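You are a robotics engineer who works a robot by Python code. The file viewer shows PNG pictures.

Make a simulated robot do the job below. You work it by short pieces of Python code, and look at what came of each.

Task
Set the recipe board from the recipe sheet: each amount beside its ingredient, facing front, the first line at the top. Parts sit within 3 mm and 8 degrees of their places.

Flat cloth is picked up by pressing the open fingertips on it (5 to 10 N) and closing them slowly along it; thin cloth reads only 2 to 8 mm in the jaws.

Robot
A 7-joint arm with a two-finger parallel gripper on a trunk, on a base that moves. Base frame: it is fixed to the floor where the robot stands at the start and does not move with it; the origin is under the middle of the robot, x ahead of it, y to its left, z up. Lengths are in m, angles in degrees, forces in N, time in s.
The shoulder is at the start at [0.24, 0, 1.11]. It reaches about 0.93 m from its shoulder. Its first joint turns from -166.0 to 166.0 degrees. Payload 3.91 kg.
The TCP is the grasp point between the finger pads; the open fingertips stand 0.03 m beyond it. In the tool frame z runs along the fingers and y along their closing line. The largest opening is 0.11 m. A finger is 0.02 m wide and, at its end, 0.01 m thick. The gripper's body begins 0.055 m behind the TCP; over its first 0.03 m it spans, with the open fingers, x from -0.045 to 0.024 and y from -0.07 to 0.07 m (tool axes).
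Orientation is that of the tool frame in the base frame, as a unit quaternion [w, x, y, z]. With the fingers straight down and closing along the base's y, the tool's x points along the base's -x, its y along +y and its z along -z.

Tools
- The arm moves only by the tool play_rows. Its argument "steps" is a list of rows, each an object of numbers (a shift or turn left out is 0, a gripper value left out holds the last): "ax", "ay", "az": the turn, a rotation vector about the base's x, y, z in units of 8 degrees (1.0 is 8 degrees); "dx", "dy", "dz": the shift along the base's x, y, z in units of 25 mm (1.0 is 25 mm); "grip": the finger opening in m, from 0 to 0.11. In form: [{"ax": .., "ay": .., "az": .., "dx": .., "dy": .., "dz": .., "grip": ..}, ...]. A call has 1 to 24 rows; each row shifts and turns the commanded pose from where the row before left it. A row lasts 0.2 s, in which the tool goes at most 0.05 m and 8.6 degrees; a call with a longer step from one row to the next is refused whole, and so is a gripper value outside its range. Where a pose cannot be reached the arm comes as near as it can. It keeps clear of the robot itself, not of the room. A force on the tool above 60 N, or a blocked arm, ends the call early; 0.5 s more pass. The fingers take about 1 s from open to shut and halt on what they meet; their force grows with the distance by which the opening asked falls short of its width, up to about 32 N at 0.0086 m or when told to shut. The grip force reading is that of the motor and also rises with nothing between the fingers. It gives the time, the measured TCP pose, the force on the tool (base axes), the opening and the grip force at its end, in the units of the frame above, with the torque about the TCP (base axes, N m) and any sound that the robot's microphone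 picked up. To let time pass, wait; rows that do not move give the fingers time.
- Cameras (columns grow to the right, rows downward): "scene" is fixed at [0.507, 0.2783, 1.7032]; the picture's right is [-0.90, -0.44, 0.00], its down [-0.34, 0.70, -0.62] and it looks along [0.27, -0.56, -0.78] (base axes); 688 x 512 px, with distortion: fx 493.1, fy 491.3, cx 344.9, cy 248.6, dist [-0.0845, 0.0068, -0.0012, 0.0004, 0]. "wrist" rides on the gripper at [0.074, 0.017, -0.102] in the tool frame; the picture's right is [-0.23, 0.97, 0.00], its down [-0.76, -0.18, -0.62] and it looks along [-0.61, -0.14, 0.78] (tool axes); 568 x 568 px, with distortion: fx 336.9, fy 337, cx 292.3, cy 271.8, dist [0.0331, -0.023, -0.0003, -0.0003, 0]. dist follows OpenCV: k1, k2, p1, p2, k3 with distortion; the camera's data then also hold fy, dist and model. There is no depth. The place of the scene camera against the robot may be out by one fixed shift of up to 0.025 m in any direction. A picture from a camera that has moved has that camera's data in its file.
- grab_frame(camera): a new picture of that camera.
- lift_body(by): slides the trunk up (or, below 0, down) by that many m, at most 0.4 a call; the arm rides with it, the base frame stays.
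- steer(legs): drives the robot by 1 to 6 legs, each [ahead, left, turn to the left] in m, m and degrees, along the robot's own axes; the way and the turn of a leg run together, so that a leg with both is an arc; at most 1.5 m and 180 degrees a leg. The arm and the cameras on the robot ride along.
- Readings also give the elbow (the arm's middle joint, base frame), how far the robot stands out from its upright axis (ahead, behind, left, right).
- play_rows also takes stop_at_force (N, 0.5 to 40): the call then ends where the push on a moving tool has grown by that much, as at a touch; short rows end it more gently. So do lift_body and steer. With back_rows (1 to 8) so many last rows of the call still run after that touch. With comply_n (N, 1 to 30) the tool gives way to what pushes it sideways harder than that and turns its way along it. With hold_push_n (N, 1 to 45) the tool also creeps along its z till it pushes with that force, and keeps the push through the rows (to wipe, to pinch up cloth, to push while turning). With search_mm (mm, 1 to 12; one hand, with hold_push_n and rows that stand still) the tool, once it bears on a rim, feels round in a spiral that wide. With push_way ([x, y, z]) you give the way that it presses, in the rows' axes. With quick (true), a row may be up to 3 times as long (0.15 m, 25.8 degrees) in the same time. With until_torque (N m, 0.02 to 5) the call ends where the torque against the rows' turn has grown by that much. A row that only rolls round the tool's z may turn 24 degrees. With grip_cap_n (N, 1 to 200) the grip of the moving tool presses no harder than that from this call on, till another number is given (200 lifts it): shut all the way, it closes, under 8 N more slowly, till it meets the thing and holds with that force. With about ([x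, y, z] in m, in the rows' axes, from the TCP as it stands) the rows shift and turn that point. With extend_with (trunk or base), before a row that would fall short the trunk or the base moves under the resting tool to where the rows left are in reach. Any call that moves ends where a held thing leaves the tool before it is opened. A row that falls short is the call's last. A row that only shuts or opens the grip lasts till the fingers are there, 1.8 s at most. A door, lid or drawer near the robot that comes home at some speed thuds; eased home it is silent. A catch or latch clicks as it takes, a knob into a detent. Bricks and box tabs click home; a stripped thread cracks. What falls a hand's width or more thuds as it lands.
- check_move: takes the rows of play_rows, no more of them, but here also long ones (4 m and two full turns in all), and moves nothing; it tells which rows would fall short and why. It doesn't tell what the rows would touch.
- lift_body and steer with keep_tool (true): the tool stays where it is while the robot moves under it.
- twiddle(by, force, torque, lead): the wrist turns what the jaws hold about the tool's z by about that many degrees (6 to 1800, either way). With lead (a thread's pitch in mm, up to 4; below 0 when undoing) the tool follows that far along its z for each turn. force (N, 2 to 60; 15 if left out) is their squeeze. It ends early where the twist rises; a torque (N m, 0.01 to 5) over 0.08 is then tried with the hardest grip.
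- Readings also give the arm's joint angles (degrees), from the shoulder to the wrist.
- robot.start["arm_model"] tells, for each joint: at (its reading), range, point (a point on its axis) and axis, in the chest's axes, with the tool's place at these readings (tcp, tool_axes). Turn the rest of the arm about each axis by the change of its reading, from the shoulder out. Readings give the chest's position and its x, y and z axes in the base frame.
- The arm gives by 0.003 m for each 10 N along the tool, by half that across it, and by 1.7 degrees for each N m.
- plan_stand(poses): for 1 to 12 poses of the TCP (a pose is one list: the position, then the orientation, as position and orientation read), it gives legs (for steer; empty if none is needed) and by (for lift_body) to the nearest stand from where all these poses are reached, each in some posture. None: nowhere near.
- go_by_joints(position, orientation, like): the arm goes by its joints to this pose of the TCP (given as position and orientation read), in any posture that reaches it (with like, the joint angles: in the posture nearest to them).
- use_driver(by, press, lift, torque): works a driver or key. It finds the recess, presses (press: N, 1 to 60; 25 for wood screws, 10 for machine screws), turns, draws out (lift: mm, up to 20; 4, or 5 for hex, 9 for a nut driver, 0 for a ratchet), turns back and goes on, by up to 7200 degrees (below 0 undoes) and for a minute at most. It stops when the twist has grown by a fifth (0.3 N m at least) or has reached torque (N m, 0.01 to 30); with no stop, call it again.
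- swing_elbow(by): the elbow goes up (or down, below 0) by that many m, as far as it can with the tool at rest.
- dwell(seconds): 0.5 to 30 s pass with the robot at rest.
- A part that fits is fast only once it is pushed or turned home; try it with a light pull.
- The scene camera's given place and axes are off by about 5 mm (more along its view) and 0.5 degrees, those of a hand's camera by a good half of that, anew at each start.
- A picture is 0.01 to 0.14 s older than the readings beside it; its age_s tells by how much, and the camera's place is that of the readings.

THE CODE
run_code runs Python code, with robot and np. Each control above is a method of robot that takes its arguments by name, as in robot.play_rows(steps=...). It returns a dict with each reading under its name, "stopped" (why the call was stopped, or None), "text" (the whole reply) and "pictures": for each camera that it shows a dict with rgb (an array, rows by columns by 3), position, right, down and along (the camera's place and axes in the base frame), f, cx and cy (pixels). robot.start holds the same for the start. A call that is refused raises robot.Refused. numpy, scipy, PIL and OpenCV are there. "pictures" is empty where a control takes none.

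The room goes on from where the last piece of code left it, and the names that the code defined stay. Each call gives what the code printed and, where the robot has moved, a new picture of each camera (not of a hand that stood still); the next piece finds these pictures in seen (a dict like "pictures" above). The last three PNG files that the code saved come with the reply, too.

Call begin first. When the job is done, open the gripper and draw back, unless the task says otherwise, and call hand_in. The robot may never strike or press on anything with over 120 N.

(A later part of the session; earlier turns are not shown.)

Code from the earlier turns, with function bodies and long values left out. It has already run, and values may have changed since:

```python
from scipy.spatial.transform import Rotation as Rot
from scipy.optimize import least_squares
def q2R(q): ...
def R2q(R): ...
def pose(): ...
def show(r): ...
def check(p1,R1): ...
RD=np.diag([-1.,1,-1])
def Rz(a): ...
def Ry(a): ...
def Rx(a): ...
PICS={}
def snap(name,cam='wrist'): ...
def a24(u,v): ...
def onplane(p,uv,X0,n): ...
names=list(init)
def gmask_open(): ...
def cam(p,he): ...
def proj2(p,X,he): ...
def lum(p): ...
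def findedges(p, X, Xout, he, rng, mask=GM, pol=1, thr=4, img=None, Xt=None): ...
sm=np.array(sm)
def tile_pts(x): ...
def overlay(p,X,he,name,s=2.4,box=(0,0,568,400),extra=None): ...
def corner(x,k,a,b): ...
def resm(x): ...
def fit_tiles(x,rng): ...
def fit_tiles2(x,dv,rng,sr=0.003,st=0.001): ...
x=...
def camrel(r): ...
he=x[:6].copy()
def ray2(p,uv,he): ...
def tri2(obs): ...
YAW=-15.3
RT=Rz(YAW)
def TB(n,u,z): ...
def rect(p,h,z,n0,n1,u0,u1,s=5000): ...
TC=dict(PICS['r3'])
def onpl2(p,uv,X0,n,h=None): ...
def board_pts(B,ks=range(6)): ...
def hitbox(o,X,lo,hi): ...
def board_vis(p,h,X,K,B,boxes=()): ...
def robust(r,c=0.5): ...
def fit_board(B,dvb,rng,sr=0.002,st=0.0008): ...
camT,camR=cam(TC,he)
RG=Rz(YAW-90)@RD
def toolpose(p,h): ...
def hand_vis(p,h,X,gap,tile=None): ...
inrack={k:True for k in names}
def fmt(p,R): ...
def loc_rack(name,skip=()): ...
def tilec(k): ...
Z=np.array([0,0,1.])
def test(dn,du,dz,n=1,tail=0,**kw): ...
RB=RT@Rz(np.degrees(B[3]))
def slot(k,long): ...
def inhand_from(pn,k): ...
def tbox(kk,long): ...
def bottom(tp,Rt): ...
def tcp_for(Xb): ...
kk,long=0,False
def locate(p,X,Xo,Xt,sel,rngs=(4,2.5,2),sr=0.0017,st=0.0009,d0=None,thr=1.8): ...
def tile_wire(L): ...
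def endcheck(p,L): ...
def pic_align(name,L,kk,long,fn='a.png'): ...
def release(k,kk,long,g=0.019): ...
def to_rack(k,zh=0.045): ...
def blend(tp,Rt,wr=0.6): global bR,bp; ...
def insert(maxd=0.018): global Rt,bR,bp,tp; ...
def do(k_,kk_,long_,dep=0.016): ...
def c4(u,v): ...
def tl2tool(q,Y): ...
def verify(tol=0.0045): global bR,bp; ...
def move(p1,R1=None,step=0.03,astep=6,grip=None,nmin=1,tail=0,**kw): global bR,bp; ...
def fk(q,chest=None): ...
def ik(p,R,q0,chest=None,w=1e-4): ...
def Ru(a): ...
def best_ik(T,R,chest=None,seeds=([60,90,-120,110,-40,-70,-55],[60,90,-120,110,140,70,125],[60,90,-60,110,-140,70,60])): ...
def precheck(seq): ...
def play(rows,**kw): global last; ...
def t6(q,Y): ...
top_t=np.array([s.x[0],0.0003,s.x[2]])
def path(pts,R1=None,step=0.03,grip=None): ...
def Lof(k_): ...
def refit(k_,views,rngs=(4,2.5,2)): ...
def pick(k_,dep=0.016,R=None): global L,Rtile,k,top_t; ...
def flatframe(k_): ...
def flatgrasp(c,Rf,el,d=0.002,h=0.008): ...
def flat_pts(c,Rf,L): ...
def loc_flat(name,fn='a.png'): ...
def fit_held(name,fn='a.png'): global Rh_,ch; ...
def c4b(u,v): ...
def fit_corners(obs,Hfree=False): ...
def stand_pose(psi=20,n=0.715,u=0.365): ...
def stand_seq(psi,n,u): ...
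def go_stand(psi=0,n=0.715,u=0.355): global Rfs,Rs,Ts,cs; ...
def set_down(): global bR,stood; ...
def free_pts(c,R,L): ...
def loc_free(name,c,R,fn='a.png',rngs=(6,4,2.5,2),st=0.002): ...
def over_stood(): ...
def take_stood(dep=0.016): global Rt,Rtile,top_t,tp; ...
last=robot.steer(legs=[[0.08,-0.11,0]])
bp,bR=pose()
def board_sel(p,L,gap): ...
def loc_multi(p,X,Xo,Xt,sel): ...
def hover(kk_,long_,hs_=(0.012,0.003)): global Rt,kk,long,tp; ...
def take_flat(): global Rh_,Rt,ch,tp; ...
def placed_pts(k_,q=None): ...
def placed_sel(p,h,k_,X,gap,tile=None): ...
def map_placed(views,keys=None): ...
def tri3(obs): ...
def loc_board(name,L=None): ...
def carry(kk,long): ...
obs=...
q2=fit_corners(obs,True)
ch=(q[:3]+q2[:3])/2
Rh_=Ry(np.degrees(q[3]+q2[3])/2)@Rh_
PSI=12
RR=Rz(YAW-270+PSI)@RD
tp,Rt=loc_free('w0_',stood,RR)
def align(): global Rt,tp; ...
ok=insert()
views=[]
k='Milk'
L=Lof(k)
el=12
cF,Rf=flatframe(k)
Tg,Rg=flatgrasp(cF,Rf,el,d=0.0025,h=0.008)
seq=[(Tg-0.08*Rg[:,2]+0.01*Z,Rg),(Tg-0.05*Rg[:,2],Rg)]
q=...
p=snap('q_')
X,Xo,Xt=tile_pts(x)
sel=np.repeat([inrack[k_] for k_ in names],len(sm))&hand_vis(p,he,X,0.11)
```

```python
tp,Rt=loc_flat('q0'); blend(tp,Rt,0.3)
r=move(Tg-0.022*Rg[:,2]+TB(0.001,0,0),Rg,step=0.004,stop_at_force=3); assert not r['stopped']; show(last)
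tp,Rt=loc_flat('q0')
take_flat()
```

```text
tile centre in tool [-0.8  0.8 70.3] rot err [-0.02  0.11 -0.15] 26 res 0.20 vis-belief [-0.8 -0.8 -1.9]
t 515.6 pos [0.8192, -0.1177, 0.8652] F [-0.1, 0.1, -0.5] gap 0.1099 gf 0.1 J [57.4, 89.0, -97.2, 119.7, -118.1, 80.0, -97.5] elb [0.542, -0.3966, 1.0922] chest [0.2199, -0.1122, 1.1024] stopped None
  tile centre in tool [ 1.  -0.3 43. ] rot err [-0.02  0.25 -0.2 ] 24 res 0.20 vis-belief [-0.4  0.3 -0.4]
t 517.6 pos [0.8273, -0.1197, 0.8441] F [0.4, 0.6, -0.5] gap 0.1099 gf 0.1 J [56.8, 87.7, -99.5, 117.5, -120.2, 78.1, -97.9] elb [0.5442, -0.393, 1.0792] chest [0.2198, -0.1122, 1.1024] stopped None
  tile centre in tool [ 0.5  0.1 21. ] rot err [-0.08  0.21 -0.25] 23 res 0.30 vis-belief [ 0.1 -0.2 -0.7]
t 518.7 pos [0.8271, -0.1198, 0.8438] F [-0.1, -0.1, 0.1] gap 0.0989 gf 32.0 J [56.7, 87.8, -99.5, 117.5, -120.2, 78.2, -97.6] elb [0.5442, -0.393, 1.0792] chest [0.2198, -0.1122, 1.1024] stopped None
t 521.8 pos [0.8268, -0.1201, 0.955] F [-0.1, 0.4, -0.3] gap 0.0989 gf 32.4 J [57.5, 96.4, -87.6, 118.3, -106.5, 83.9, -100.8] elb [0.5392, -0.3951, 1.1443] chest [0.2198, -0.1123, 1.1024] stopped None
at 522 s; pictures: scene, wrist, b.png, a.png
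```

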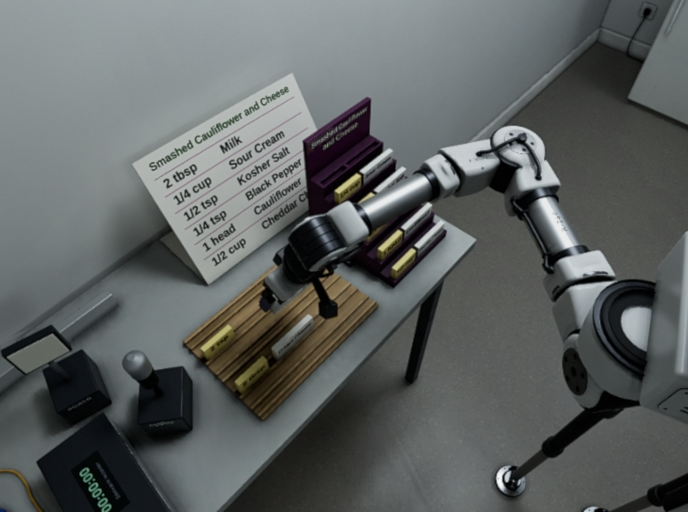

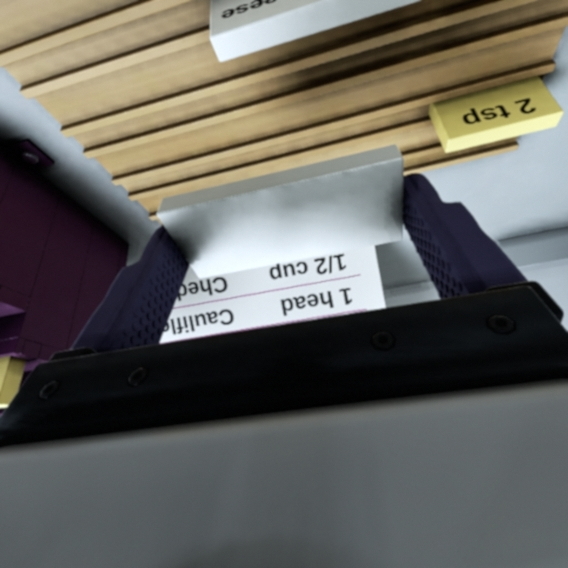

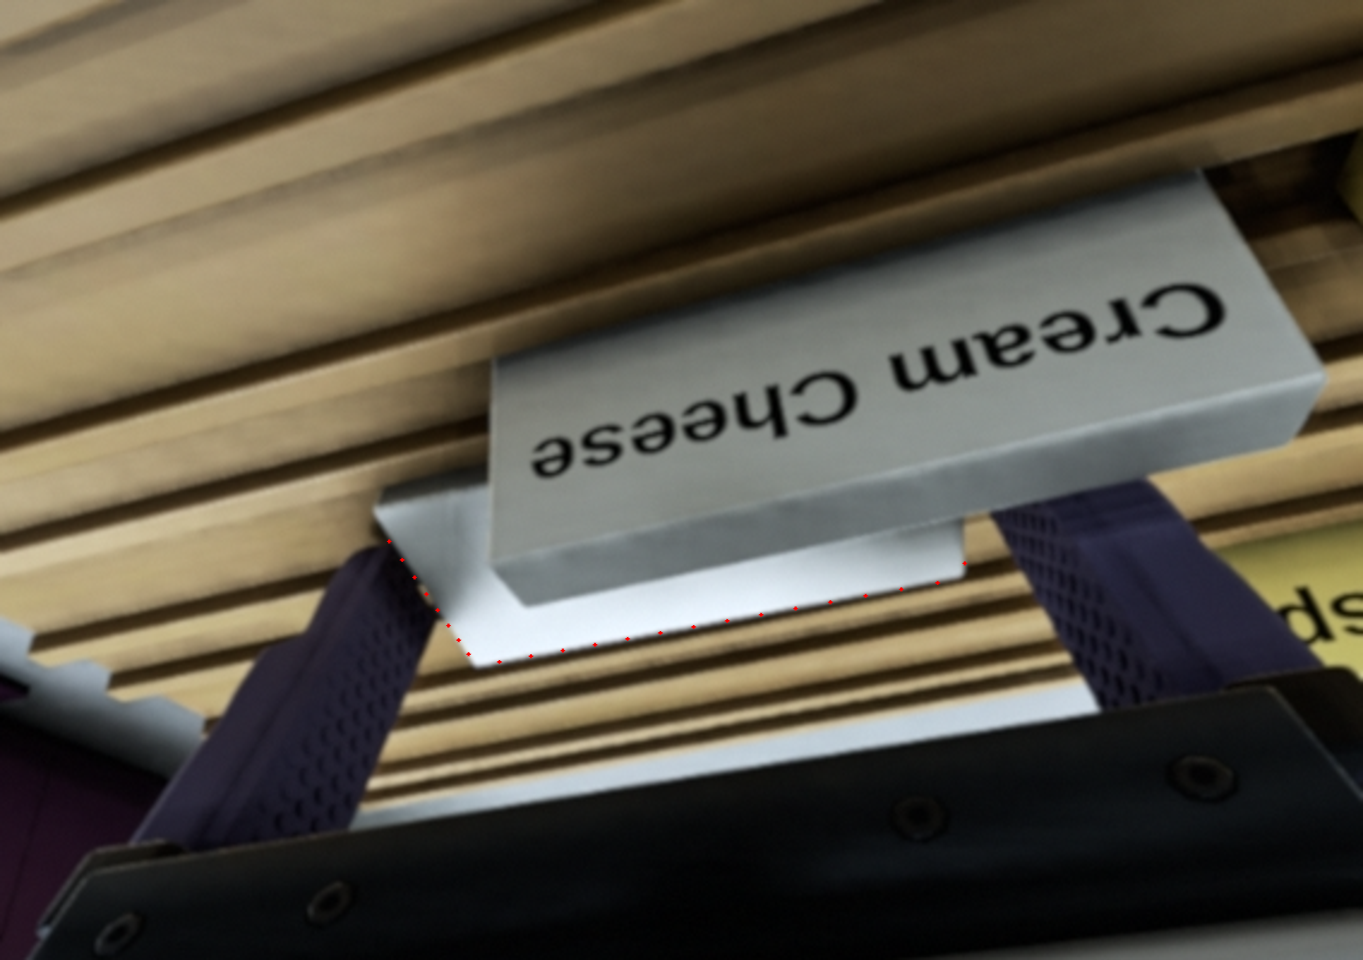

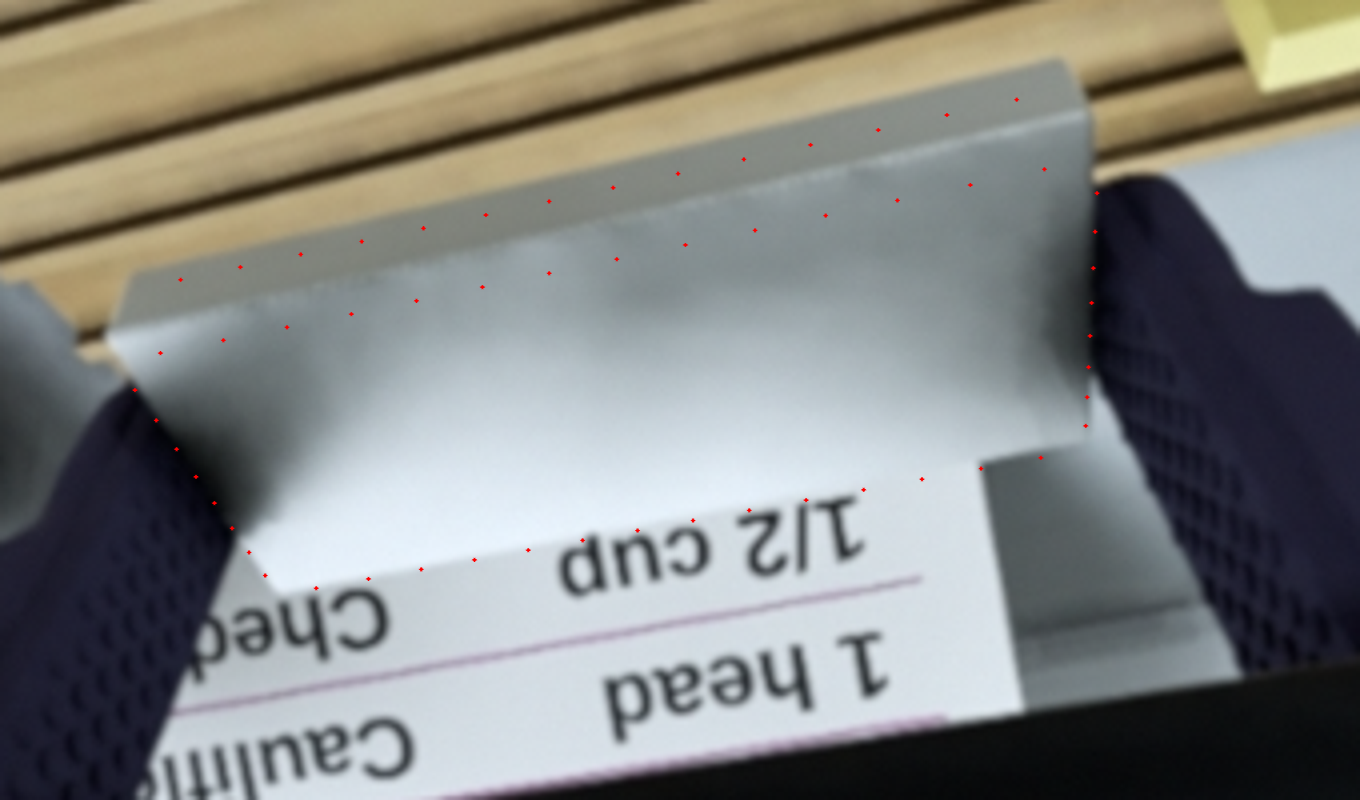

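```python
obs=[((-1,-1,0),(106,337)),((-1,1,0),(1089,108)),((1,-1,0),(279,594)),((1,1,0),(1087,440)),((-1,-1,1),(131,275)),((-1,1,1),(1061,58))]
print(ch*1000); q=fit_corners(obs); q2=fit_corners(obs,True)
ch=(q[:3]+q2[:3])/2; ch[1]=0; Rh_=Ry(np.degrees(q[3]+q2[3])/2)@Rh_
print('elevation',np.degrees(np.arcsin(-stand_pose(0)[1][2,2])))
for psi in(14,10,6,2):
  for u_ in (0.36,0.385):
    a,b=stand_seq(psi,0.72,u_)
    try: precheck(a+b); r1_='ok'
    except Exception as e: r1_=str(e)[:110]
    print(psi,u_,r1_)
fit_held('q2')
```

```text
[-0.7792  0.     21.6162]
[ 1.9 -0.1 21.6] -5.1 0.04000031072844788 [ 0.1 -2.   1.   3.1 -2.8 -1.1  0.2  0.4  0.8 -2.5  0.3  1.3  0. ]
[ 1.3 -0.1 22.1] -3.6 0.04140523516386729 [-0.  -1.9  1.   3.2 -1.4 -0.6 -0.5  1.3  0.3 -3.   0.3  0.5  0. ]
elevation 7.411724927988835
14 0.36 ok
14 0.385 ok
10 0.36 ok
10 0.385 ok
6 0.36 ok
6 0.385 ok
2 0.36 ok
2 0.385 ok
at 522 s; pictures: scene, wrist, a.png
```

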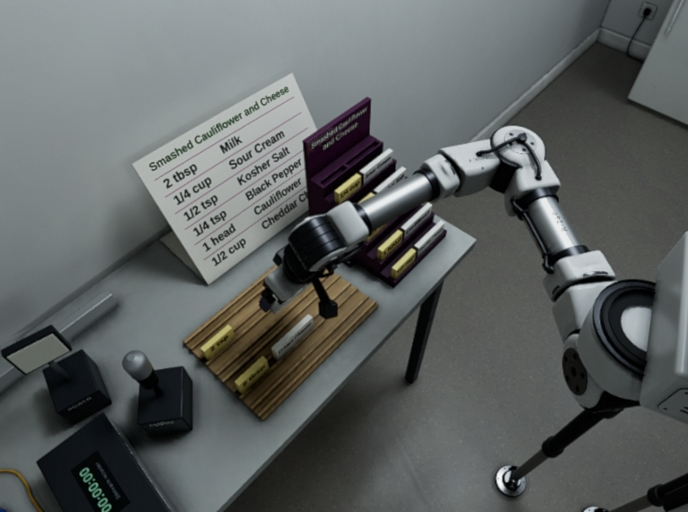

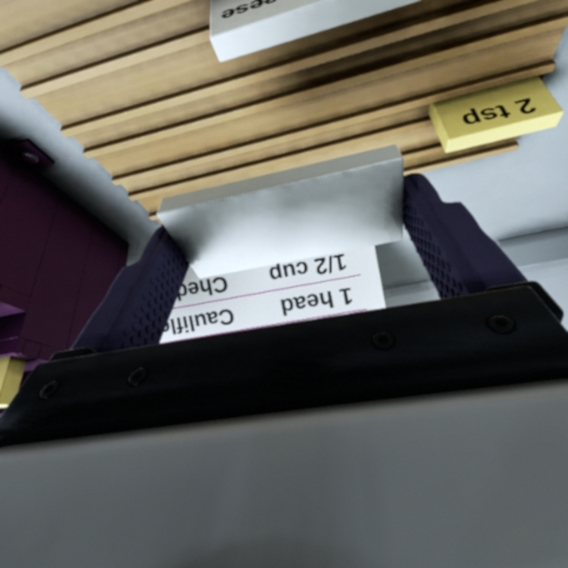

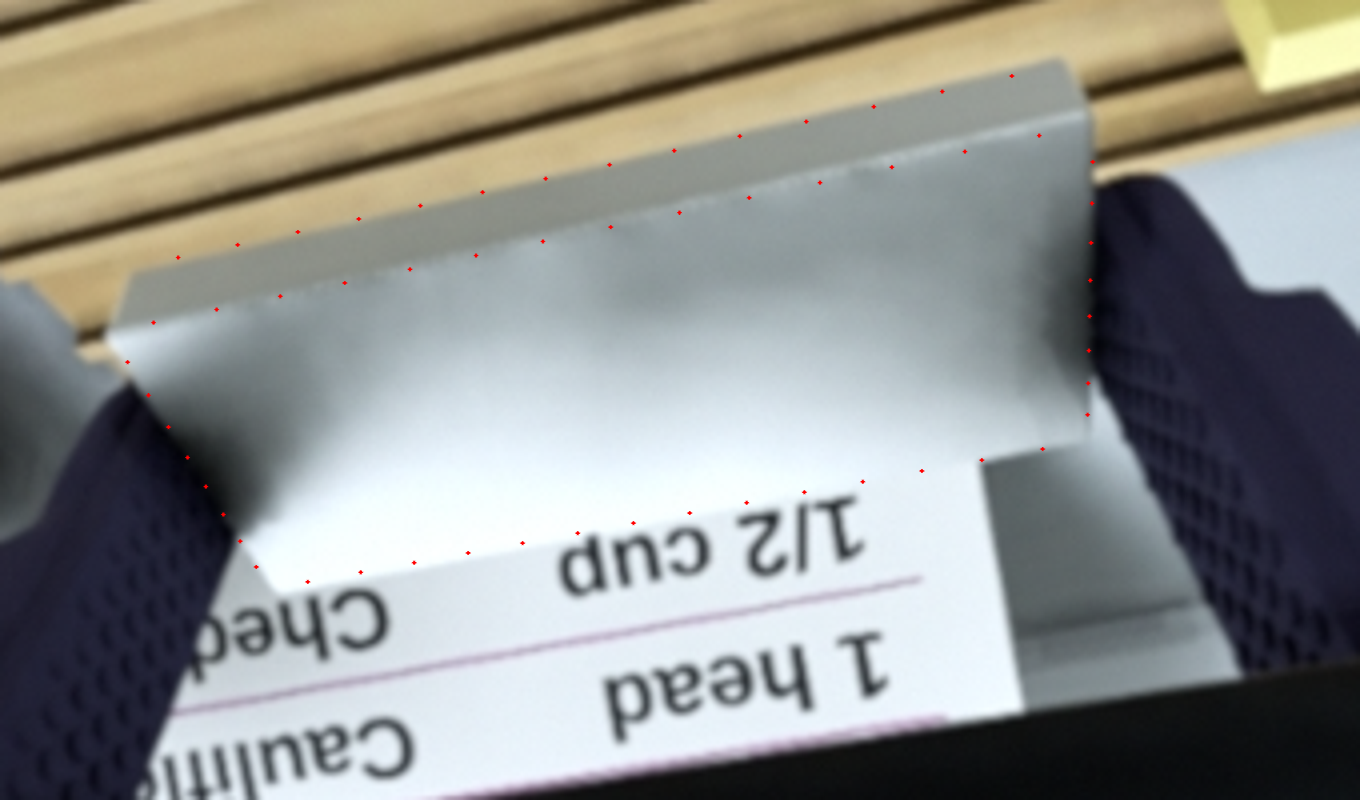

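```python
def f(q):
    R=Rot.from_rotvec(q[3:6]).as_matrix()@Rh_
    return np.r_[np.ravel([proj2(TC,q[:3]+R@[a*.0408/2,b*L/2,-c*.012],he)[0]-c4b(*uv) for (a,b,c),uv in obs]),q[3]/0.01]
s=least_squares(f,np.r_[ch,0,0,0],x_scale=1e-3); print(s.x[:3]*1000,np.degrees(s.x[3:]),s.fun.round(1))
ch=s.x[:3].copy(); Rh_=Rot.from_rotvec(s.x[3:6]).as_matrix()@Rh_
PSI=11
go_stand(PSI,0.72,0.365)
fit_held('q3','b.png')
set_down()
RR=Rz(YAW-270+PSI)@RD
over_stood()
tp,Rt=loc_free('w0_',stood,RR)
```

```text
[ 1.5973 -0.0845 21.6579] [-0.0363 -0.0116 -0.9944] [ 0.1  0.2  0.1  1.2 -0.8  0.6  0.7 -0.5  0.6 -0.7 -0.7 -0.9 -0.1]
t 536.2 pos [0.7679, 0.1645, 0.8339] F [-0.3, 0.8, -0.8] gap 0.0989 gf 31.8 J [-6.5, 95.5, -136.8, 113.0, -162.4, 109.8, 144.4] elb [0.6746, -0.0468, 1.1213] chest [0.2192, -0.1114, 1.1125] stopped None
STOPPED stopped in row 19: the force on the tool changed by as much as was ask
t 540.4 pos [0.7677, 0.1629, 0.8226] F [-1.0, 0.1, 1.1] gap 0.0989 gf 31.9 J [-6.9, 94.1, -137.6, 111.8, -163.2, 109.9, 144.7] elb [0.6756, -0.045, 1.111] chest [0.2191, -0.1115, 1.1125] stopped stopped in row 19: the force on the tool changed by as much as was asked; the commanded pose now lies on the row's line, as far along as the tool got
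  back-face centre [718.8 364.  821.4]
t 541.2 pos [0.7678, 0.1629, 0.8226] F [0.4, 0.1, 1.2] gap 0.11 gf 0.2 J [-6.9, 94.1, -137.7, 111.8, -163.1, 109.9, 144.7] elb [0.6752, -0.0461, 1.1137] chest [0.2192, -0.1115, 1.1125] stopped None
t 544.5 pos [0.7337, 0.1646, 0.8972] F [1.0, -0.1, -0.5] gap 0.11 gf 0.2 J [-8.4, 104.7, -134.1, 122.8, -153.0, 113.7, 146.9] elb [0.6646, -0.0329, 1.1838] chest [0.2202, -0.1126, 1.1145] stopped None
t 552.5 pos [0.7962, 0.1613, 0.8897] F [0.3, 0.1, -0.5] gap 0.032 gf 0.1 J [15.3, 98.8, -101.4, 92.6, -81.8, 78.2, 169.9] elb [0.6717, -0.1734, 1.1621] chest [0.2193, -0.1128, 1.115] stopped None
  tile top in tool [ 0.7  2.2 49.7] rot err [ 0.29 -0.19  0.05] 19 res 0.07 vis-belief [ 1.8  0.9 -0.3]
at 552 s; pictures: scene, wrist, b.png, a.png
```

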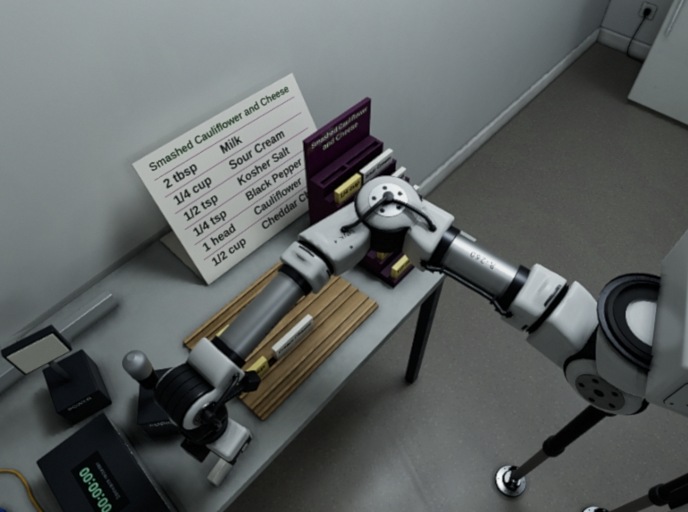

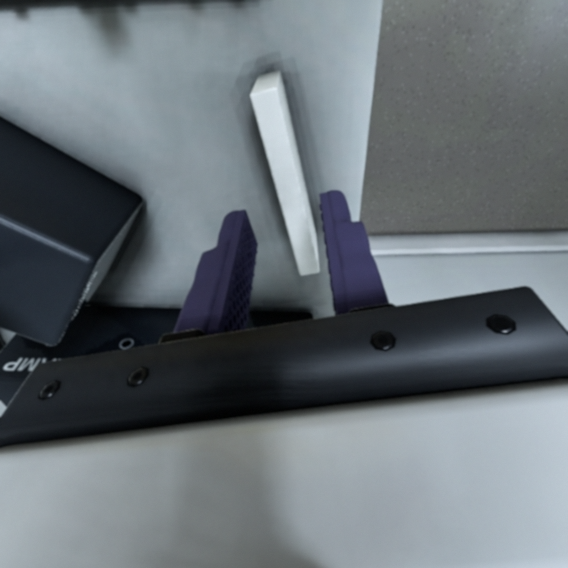

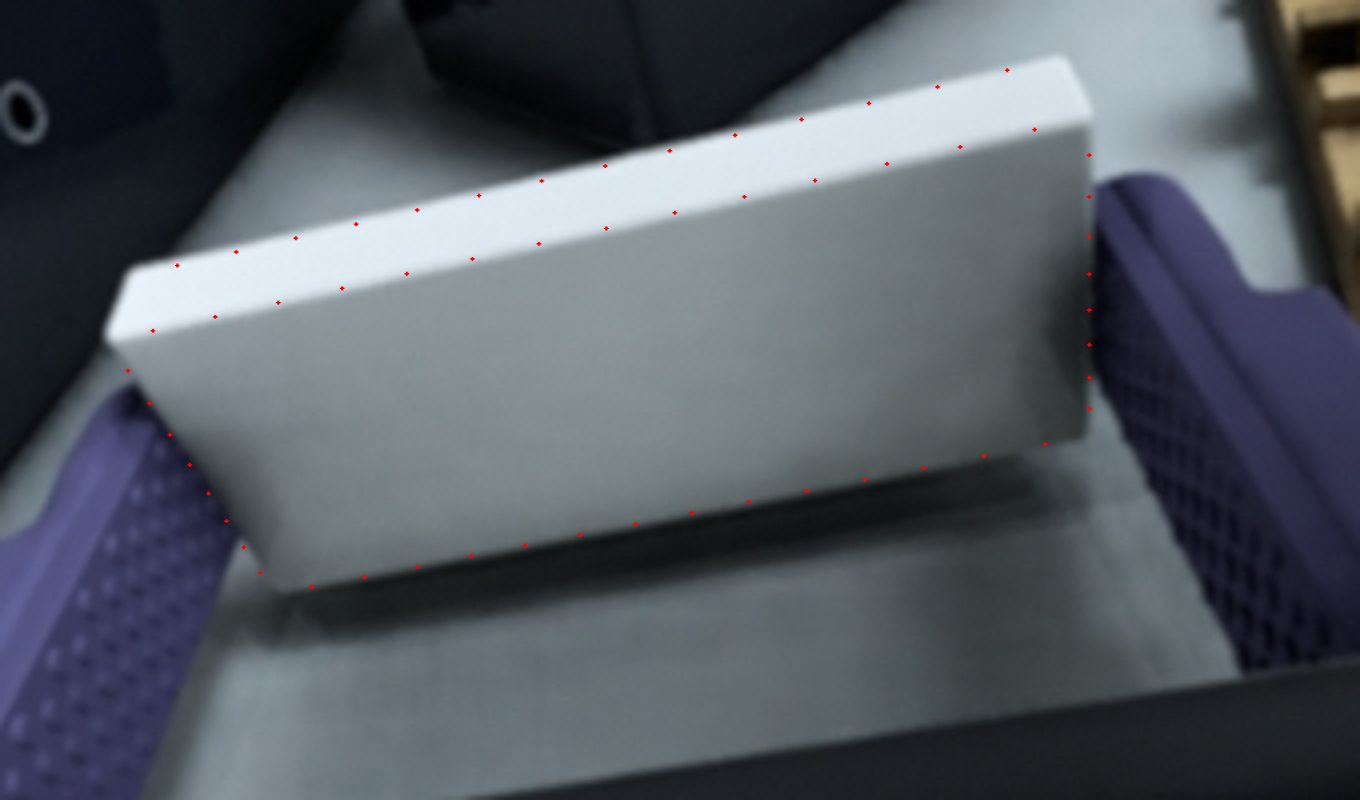

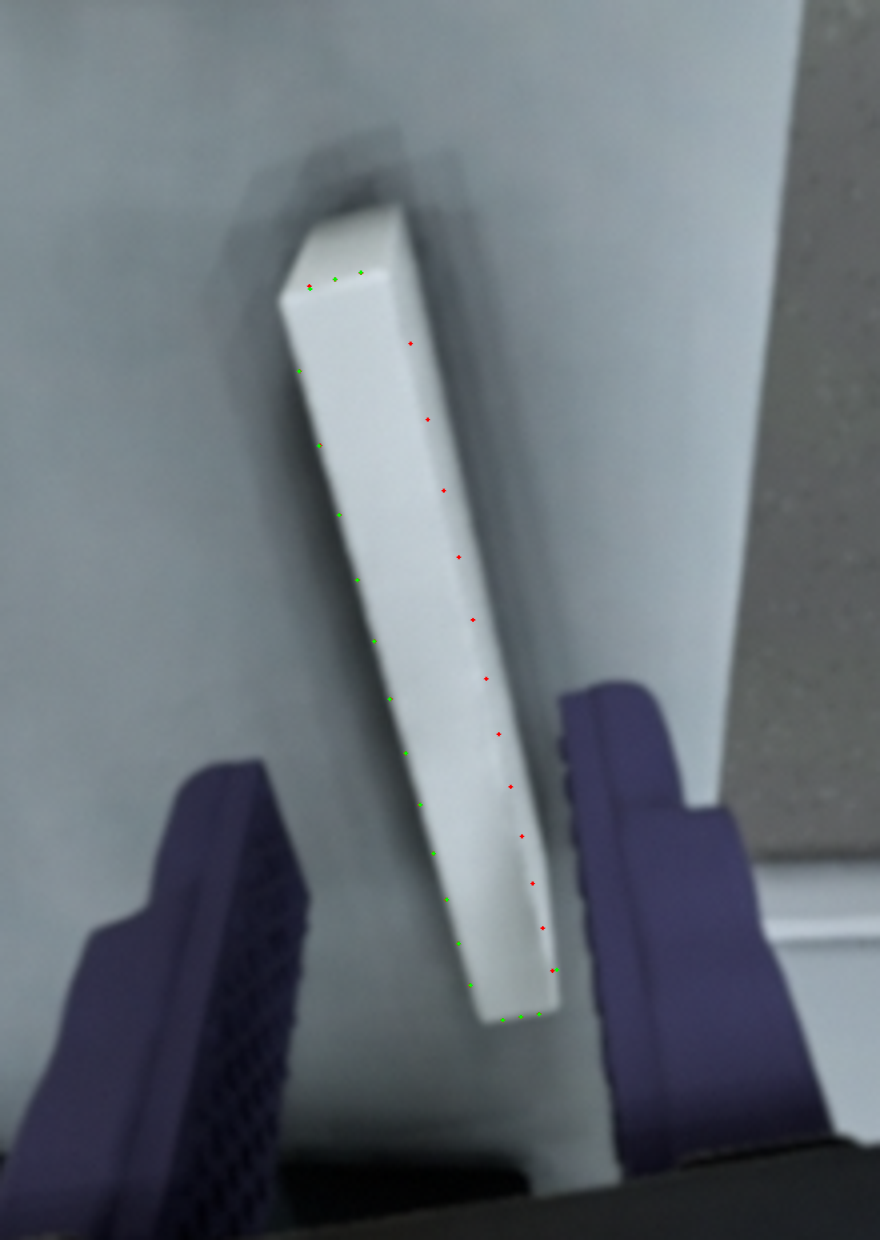

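```python
ob=[(-1,0.0285,(405,803)),(1,0.0285,(925,734)),(-1,0.1098,(92,853)),(1,0.1098,(1350,666))]
s=least_squares(lambda q:np.ravel([proj2(TC,[q[0],sg*(gp/2+q[1]),q[2]],he)[0]-a24(*uv) for sg,gp,uv in ob]),[.015,.015,-.045],x_scale=1e-3); print('carriage corner x, outward, z',s.x*1000,s.fun.round(1))
take_stood(0.0115); print(top_t)
carry(5,True)
loc_board('t0',L)
p=PICS['t0'];overlay(p,p['X'][p['ok']],he+p['d'],'a.png',s=2.4)
```

```text
carriage corner x, outward, z [ 12.9302  15.3054 -43.977 ] [ 0.   3.  -0.3 -2.9  0.3  3.2 -1.  -2.3]
  tile top in tool [ 0.5 -0.3 18.6] rot err [-0.21  0.14  0.05] 21 res 0.48 vis-belief [-0.3  0.5  0.1]
t 555.9 pos [0.7936, 0.1625, 0.8573] F [-0.2, -0.3, -0.1] gap 0.011 gf 32.0 J [14.7, 96.5, -103.9, 92.3, -83.7, 76.1, 170.3] elb [0.6766, -0.1715, 1.147] chest [0.2194, -0.1128, 1.1149] stopped None
t 565.4 pos [0.7579, -0.1045, 0.9688] F [-0.8, -0.9, -0.4] gap 0.011 gf 31.5 J [57.1, 95.1, -83.0, 115.7, -82.4, 93.9, -15.6] elb [0.5436, -0.3943, 1.144] chest [0.2198, -0.1116, 1.1075] stopped None
[0.0005 0.0003 0.0186]
t 570.8 pos [0.8491, -0.4825, 1.0758] F [0.0, -0.3, -0.4] gap 0.011 gf 32.4 J [64.0, 102.8, -82.7, 56.4, -82.9, 103.1, -80.6] elb [0.504, -0.4107, 1.1971] chest [0.2195, -0.1111, 1.1118] stopped None
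  vis nuz [ 945.5 -239.8 1076. ] rot [ 0.15  0.09 -0.04] n 170 [ 0  3 16  0  5  5  0  0 99 42] res 0.16 | read nuz [ 946.3 -241.3 1075.8] rot [ 0.23  0.11 -0.14]
at 571 s; pictures: scene, wrist, b.png, a.png
```

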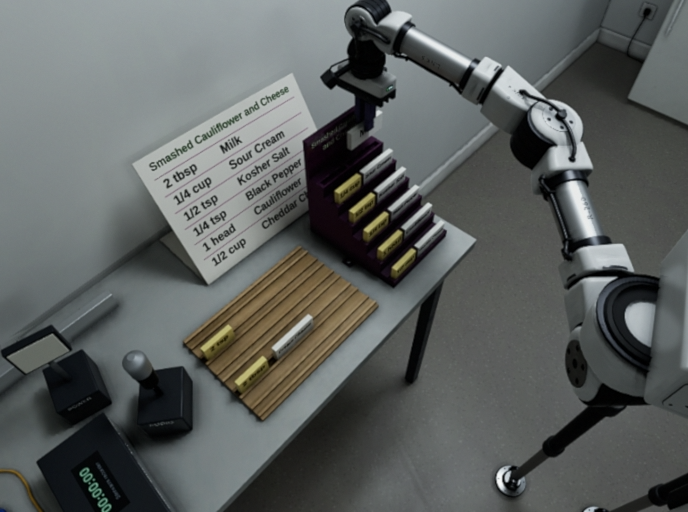

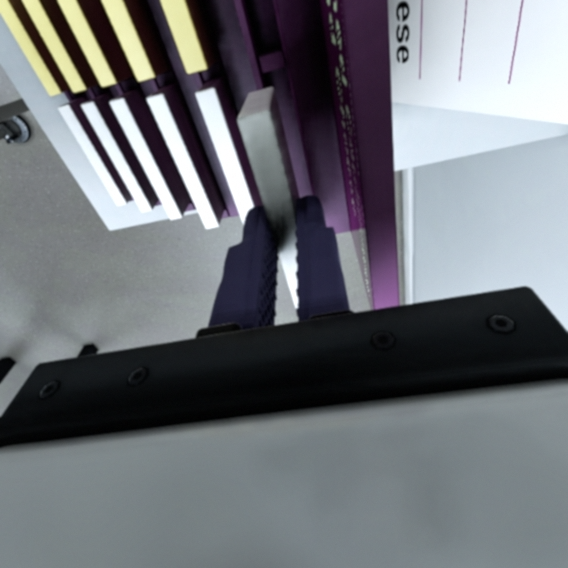

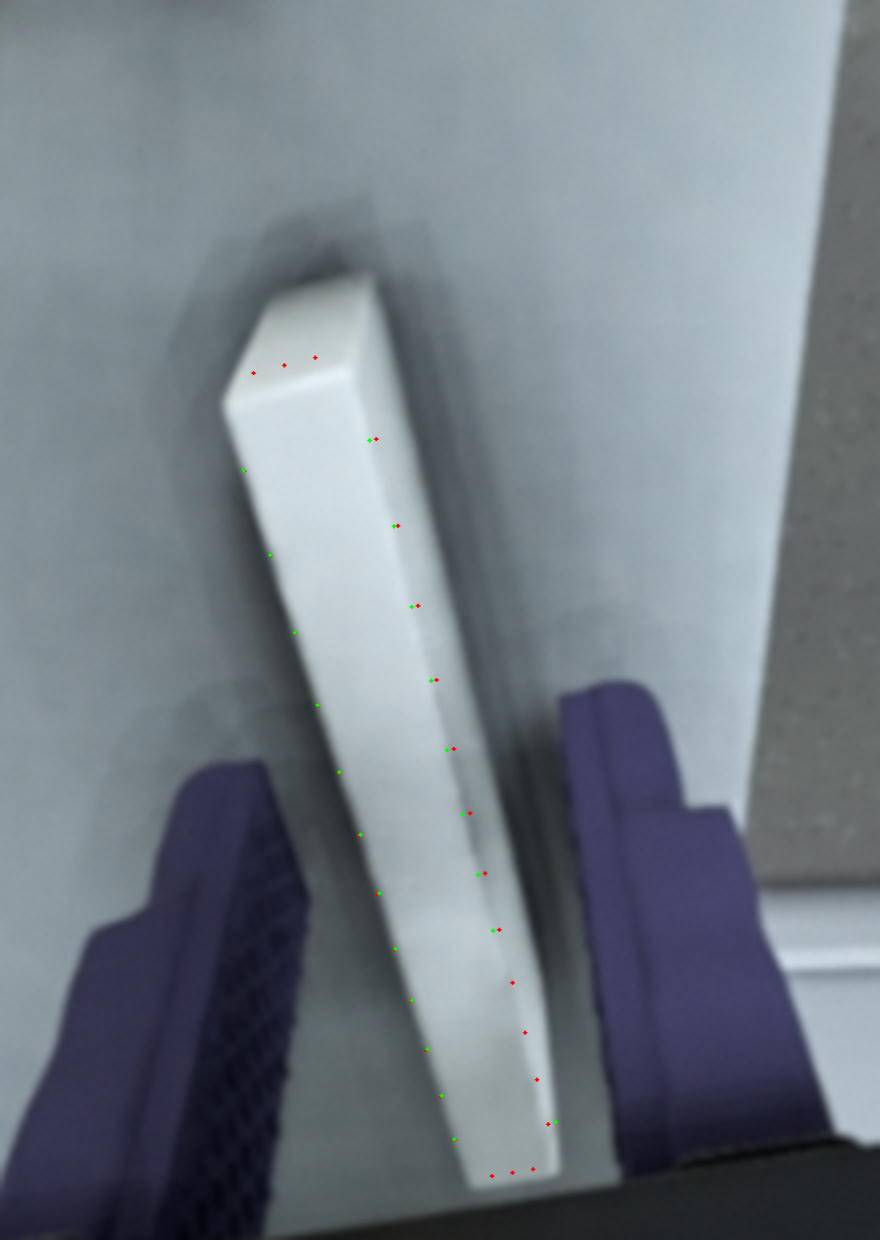

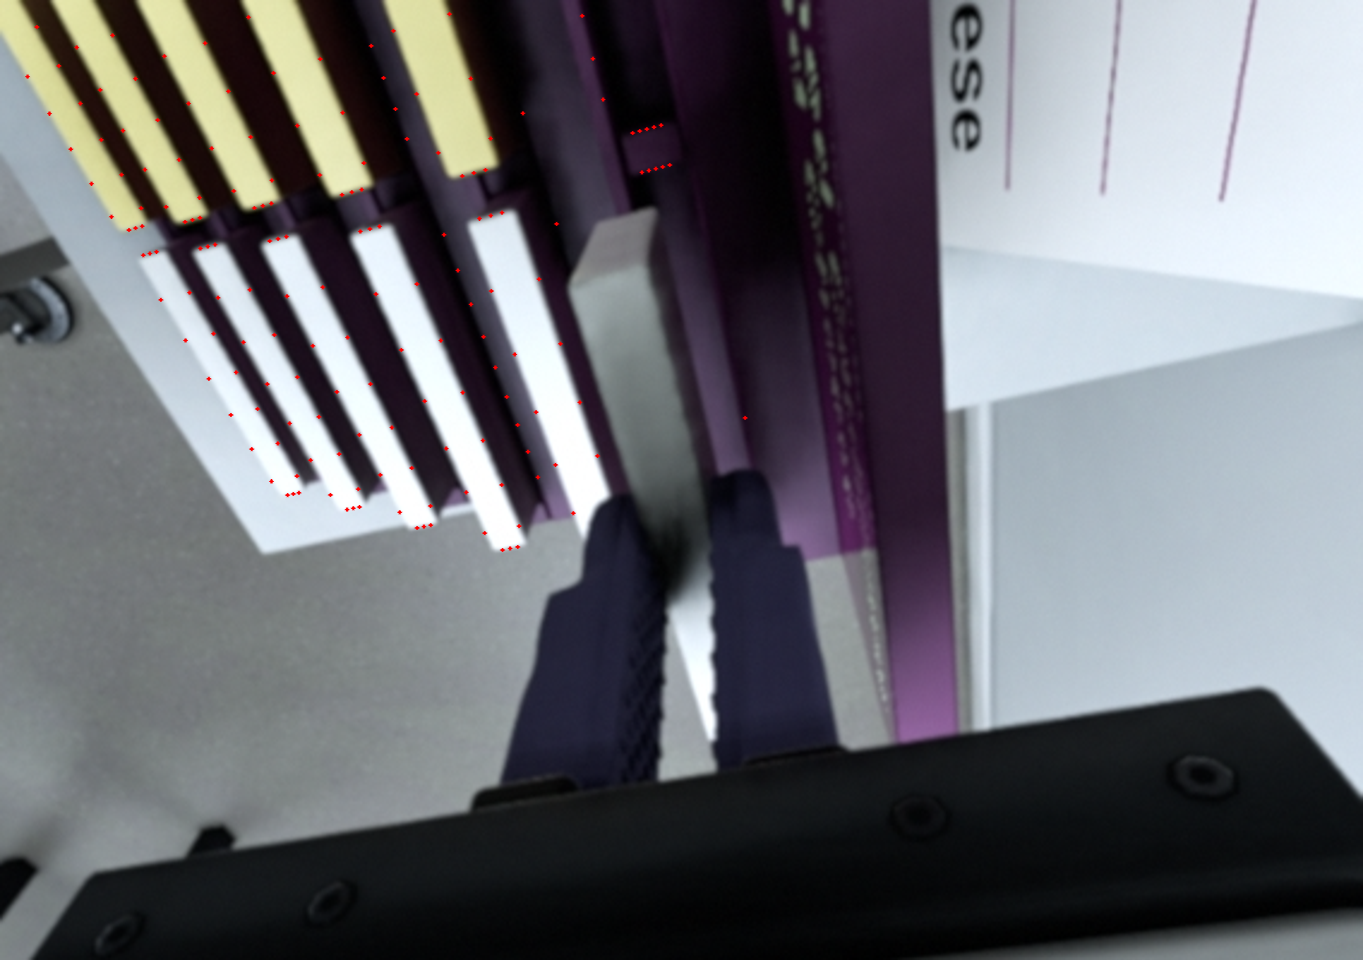

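```python
tp,Rt=toolpose(PICS['t0'],he+PICS['t0']['d']); blend(tp,Rt)
top_t[0]-=0.001
ec=endcheck(PICS['t0'],L); print(ec); top_t[0]+=(ec-0.3)/1000; print(top_t,endcheck(PICS['t0'],L))
hover(5,True)
```

```text
0.3116078008141815
[-0.0005  0.0003  0.0186] 0.29999278383673333
  vis nuz [ 949.7 -240.  1042.2] rot [ 0.12  0.13 -0.04] n 152 [ 0  3  7  0  5  3  0  0 92 42] res 0.19 | read nuz [ 949.9 -240.6 1042.9] rot [0.32 0.04 0.03]
  bottom - slot [ 0.73 -0.   11.06] end 0.3447174651770038
  vis nuz [ 948.2 -240.4 1034.6] rot [ 0.15  0.08 -0.05] n 146 [ 0  3  7  0  5  1  0  0 88 42] res 0.21 | read nuz [ 947.7 -240.8 1034.3] rot [0.32 0.04 0.03]
  bottom - slot [-0.77 -0.38  3.48] end 0.2417958839580292
  vis nuz [ 949.1 -239.7 1034.5] rot [ 0.15  0.1  -0.04] n 145 [ 0  3  6  0  5  0  0  0 89 42] res 0.22 | read nuz [ 949.7 -240.8 1034.8] rot [0.32 0.04 0.03]
  bottom - slot [0.1  0.32 3.41] end 0.211057855525755
at 574 s; pictures: scene, wrist, a.png
```

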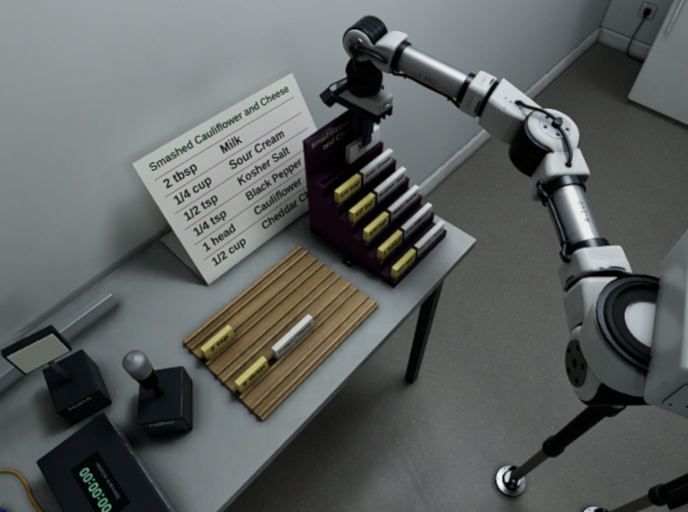

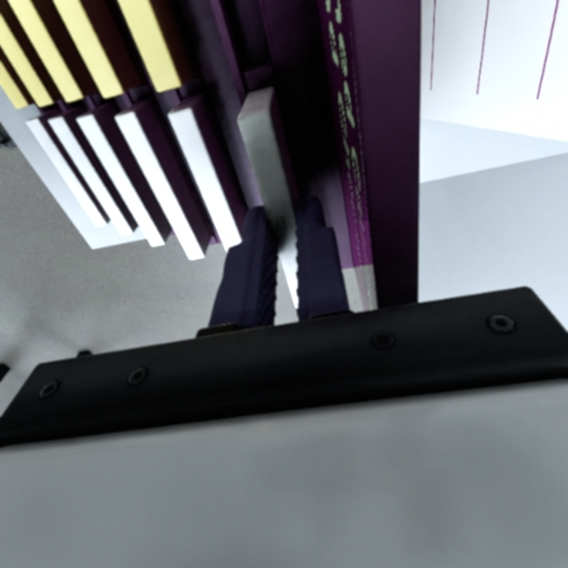

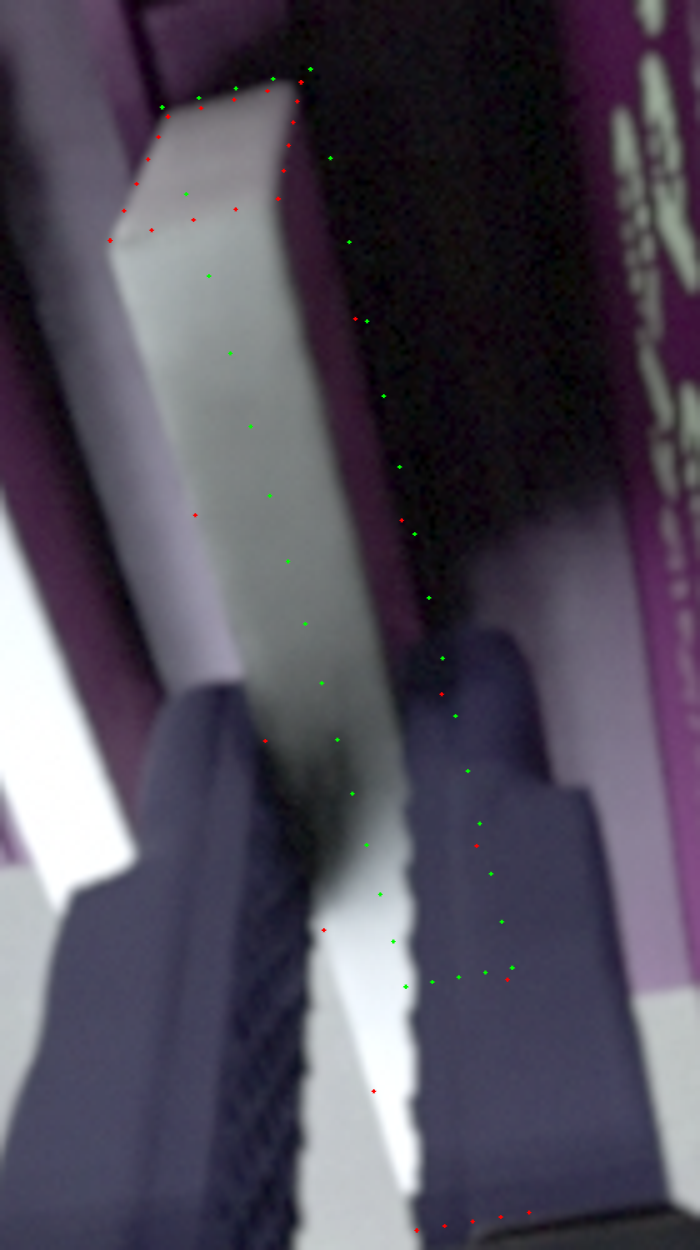

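```python
ok=insert(); print('SEATED',ok)
if ok: release(k,kk,long,0.017); show(last)
else: pic_align('p2',L,kk,long,'b.png')
```

```text
STOPPED stopped in row 19: the force on the tool changed by as much as was ask
  F [0.2, 0.0, -0.1] [-0.01, -0.01, -0.01]
  vis nuz [ 949.3 -240.3 1020.4] rot [ 0.15  0.06 -0.02] n 140 [ 0  3  7  0  5  0  0  0 83 42] res 0.23 | read nuz [ 949.2 -241.3 1020.9] rot [0.32 0.04 0.03]
  seated? bottom - slot [  0.3759  -0.2706 -10.6891]
SEATED True
t 579.0 pos [0.8519, -0.4832, 1.0209] F [-0.6, -0.3, 0.0] gap 0.017 gf 0.1 J [65.2, 98.5, -85.0, 59.7, -84.9, 98.7, -79.3] elb [0.5013, -0.4226, 1.167] chest [0.2193, -0.1112, 1.1118] stopped None
t 580.9 pos [0.838, -0.4804, 1.0746] F [0.1, 0.5, 0.1] gap 0.017 gf 0.0 J [66.1, 102.7, -82.5, 60.0, -82.4, 102.7, -79.1] elb [0.4917, -0.421, 1.1975] chest [0.2192, -0.1111, 1.1118] stopped None
at 581 s; pictures: scene, wrist
```

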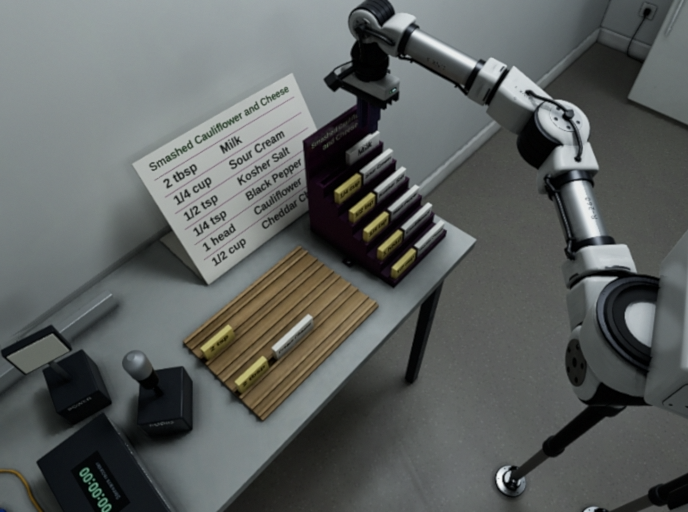

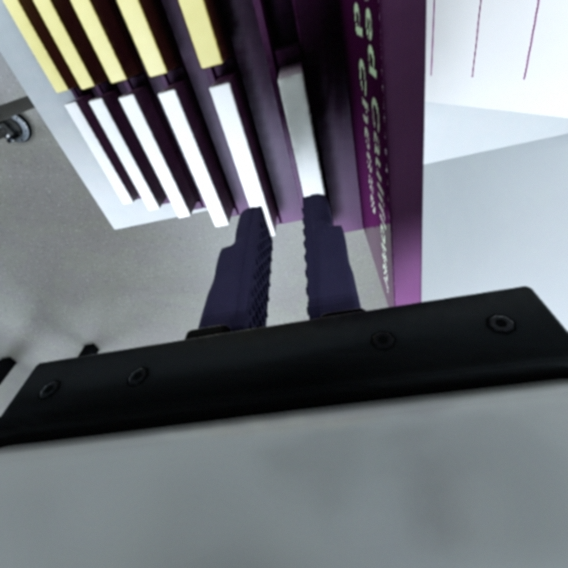

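```python
path([TB(0.92,-0.235,1.08),TB(0.92,0.02,1.08)],RG)
path([TB(0.8036,0.235,0.96),tilec('2 tbsp')+0.042*Z],RG,grip=0.028); show(last)
pick('2 tbsp',0.0115); carry(5,False)
tp,Rt=loc_board('t0',L); blend(tp,Rt)
hover(5,False)
```

```text
t 587.2 pos [0.8384, 0.0193, 0.8897] F [0.4, 0.8, 1.3] gap 0.0278 gf 0.1 J [33.4, 93.2, -95.1, 95.6, -87.1, 84.6, -12.6] elb [0.6407, -0.2789, 1.1269] chest [0.2201, -0.1118, 1.1097] stopped None
  vis nuz [802.6 241.1 890. ] rot [ 0.06  0.12 -0.13] n 56 res 0.26 | read nuz [803.6 239.8 889.7] rot [ 0.07  0.09 -0.07] | belief nuz [803.6 240.6 890.6] rot [ 0.  0. -0.]
  vis nuz [803.3 239.9 868.1] rot [ 0.14  0.17 -0.15] n 43 res 0.21 | read nuz [804.2 239.6 867.8] rot [ 0.    0.   -0.07] | belief nuz [803.6 240.6 867.1] rot [ 0.  0. -0.]
  in hand [ 0.6501  0.2655 19.5123]
t 589.4 pos [0.8389, 0.0189, 0.8677] F [-0.2, -0.7, 0.4] gap 0.0106 gf 31.8 J [33.3, 91.6, -96.9, 95.4, -88.9, 82.9, -12.7] elb [0.6407, -0.2816, 1.1161] chest [0.22, -0.1119, 1.1097] stopped None
t 591.9 pos [0.8397, 0.0194, 0.9538] F [0.1, 1.0, -1.2] gap 0.0105 gf 32.2 J [33.8, 98.0, -90.3, 95.2, -82.0, 88.9, -13.3] elb [0.6363, -0.2821, 1.1614] chest [0.2199, -0.1119, 1.1097] stopped None
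t 597.1 pos [0.8772, -0.393, 1.0782] F [1.0, 0.0, -1.0] gap 0.0105 gf 32.2 J [59.9, 104.3, -83.6, 63.9, -79.6, 101.9, -68.7] elb [0.5239, -0.3939, 1.2024] chest [0.2201, -0.1119, 1.1097] stopped None
  vis nuz [ 949.5 -147.3 1077.6] rot [ 0.03  0.05 -0.14] n 177 [ 0  1 18  5  0  0  0 14 97 42] res 0.18 | read nuz [ 949.8 -147.6 1078.2] rot [ 0.07  0.09 -0.14]
  vis nuz [ 949.1 -148.4 1044.3] rot [ 0.14  0.01 -0.16] n 157 [ 0  0 10  2  0  0  0  9 95 41] res 0.23 | read nuz [ 949.4 -148.3 1043.1] rot [ 0.07  0.09 -0.14]
  bottom - slot [-0.02 -0.99 12.34] end 0.6791312006447975
  vis nuz [ 948.4 -146.9 1035.1] rot [-0.03  0.03 -0.08] n 154 [ 0  0  9  0  0  0  0  9 95 41] res 0.21 | read nuz [ 947.8 -147.1 1035.9] rot [ 0.07  0.09 -0.14]
  bottom - slot [-0.74  0.6   3.11] end 0.31963904849445224
  vis nuz [ 948.4 -147.2 1034.9] rot [ 0.03  0.02 -0.09] n 152 [ 0  0  9  0  0  0  0  9 95 39] res 0.22 | read nuz [ 947.9 -147.4 1035.8] rot [ 0.07  0.09 -0.14]
  bottom - slot [-0.69  0.32  2.92] end 0.32351634908053123
  vis nuz [ 949.4 -148.1 1035.4] rot [ 0.1  -0.02 -0.13] n 154 [ 0  0  8  1  0  0  0 10 95 40] res 0.20 | read nuz [ 948.9 -148.9 1034.2] rot [ 0.07  0.09 -0.14]
  bottom - slot [ 0.35 -0.46  3.46] end 0.3218860802585988
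  vis nuz [ 949.4 -147.9 1035.5] rot [ 0.06 -0.01 -0.12] n 154 [ 0  0  8  1  0  0  0 11 95 39] res 0.21 | read nuz [ 948.8 -148.8 1034.1] rot [ 0.07  0.09 -0.14]
  bottom - slot [ 0.33 -0.31  3.51] end 0.32179049665648496
at 602 s; pictures: scene, wrist, a.png
```

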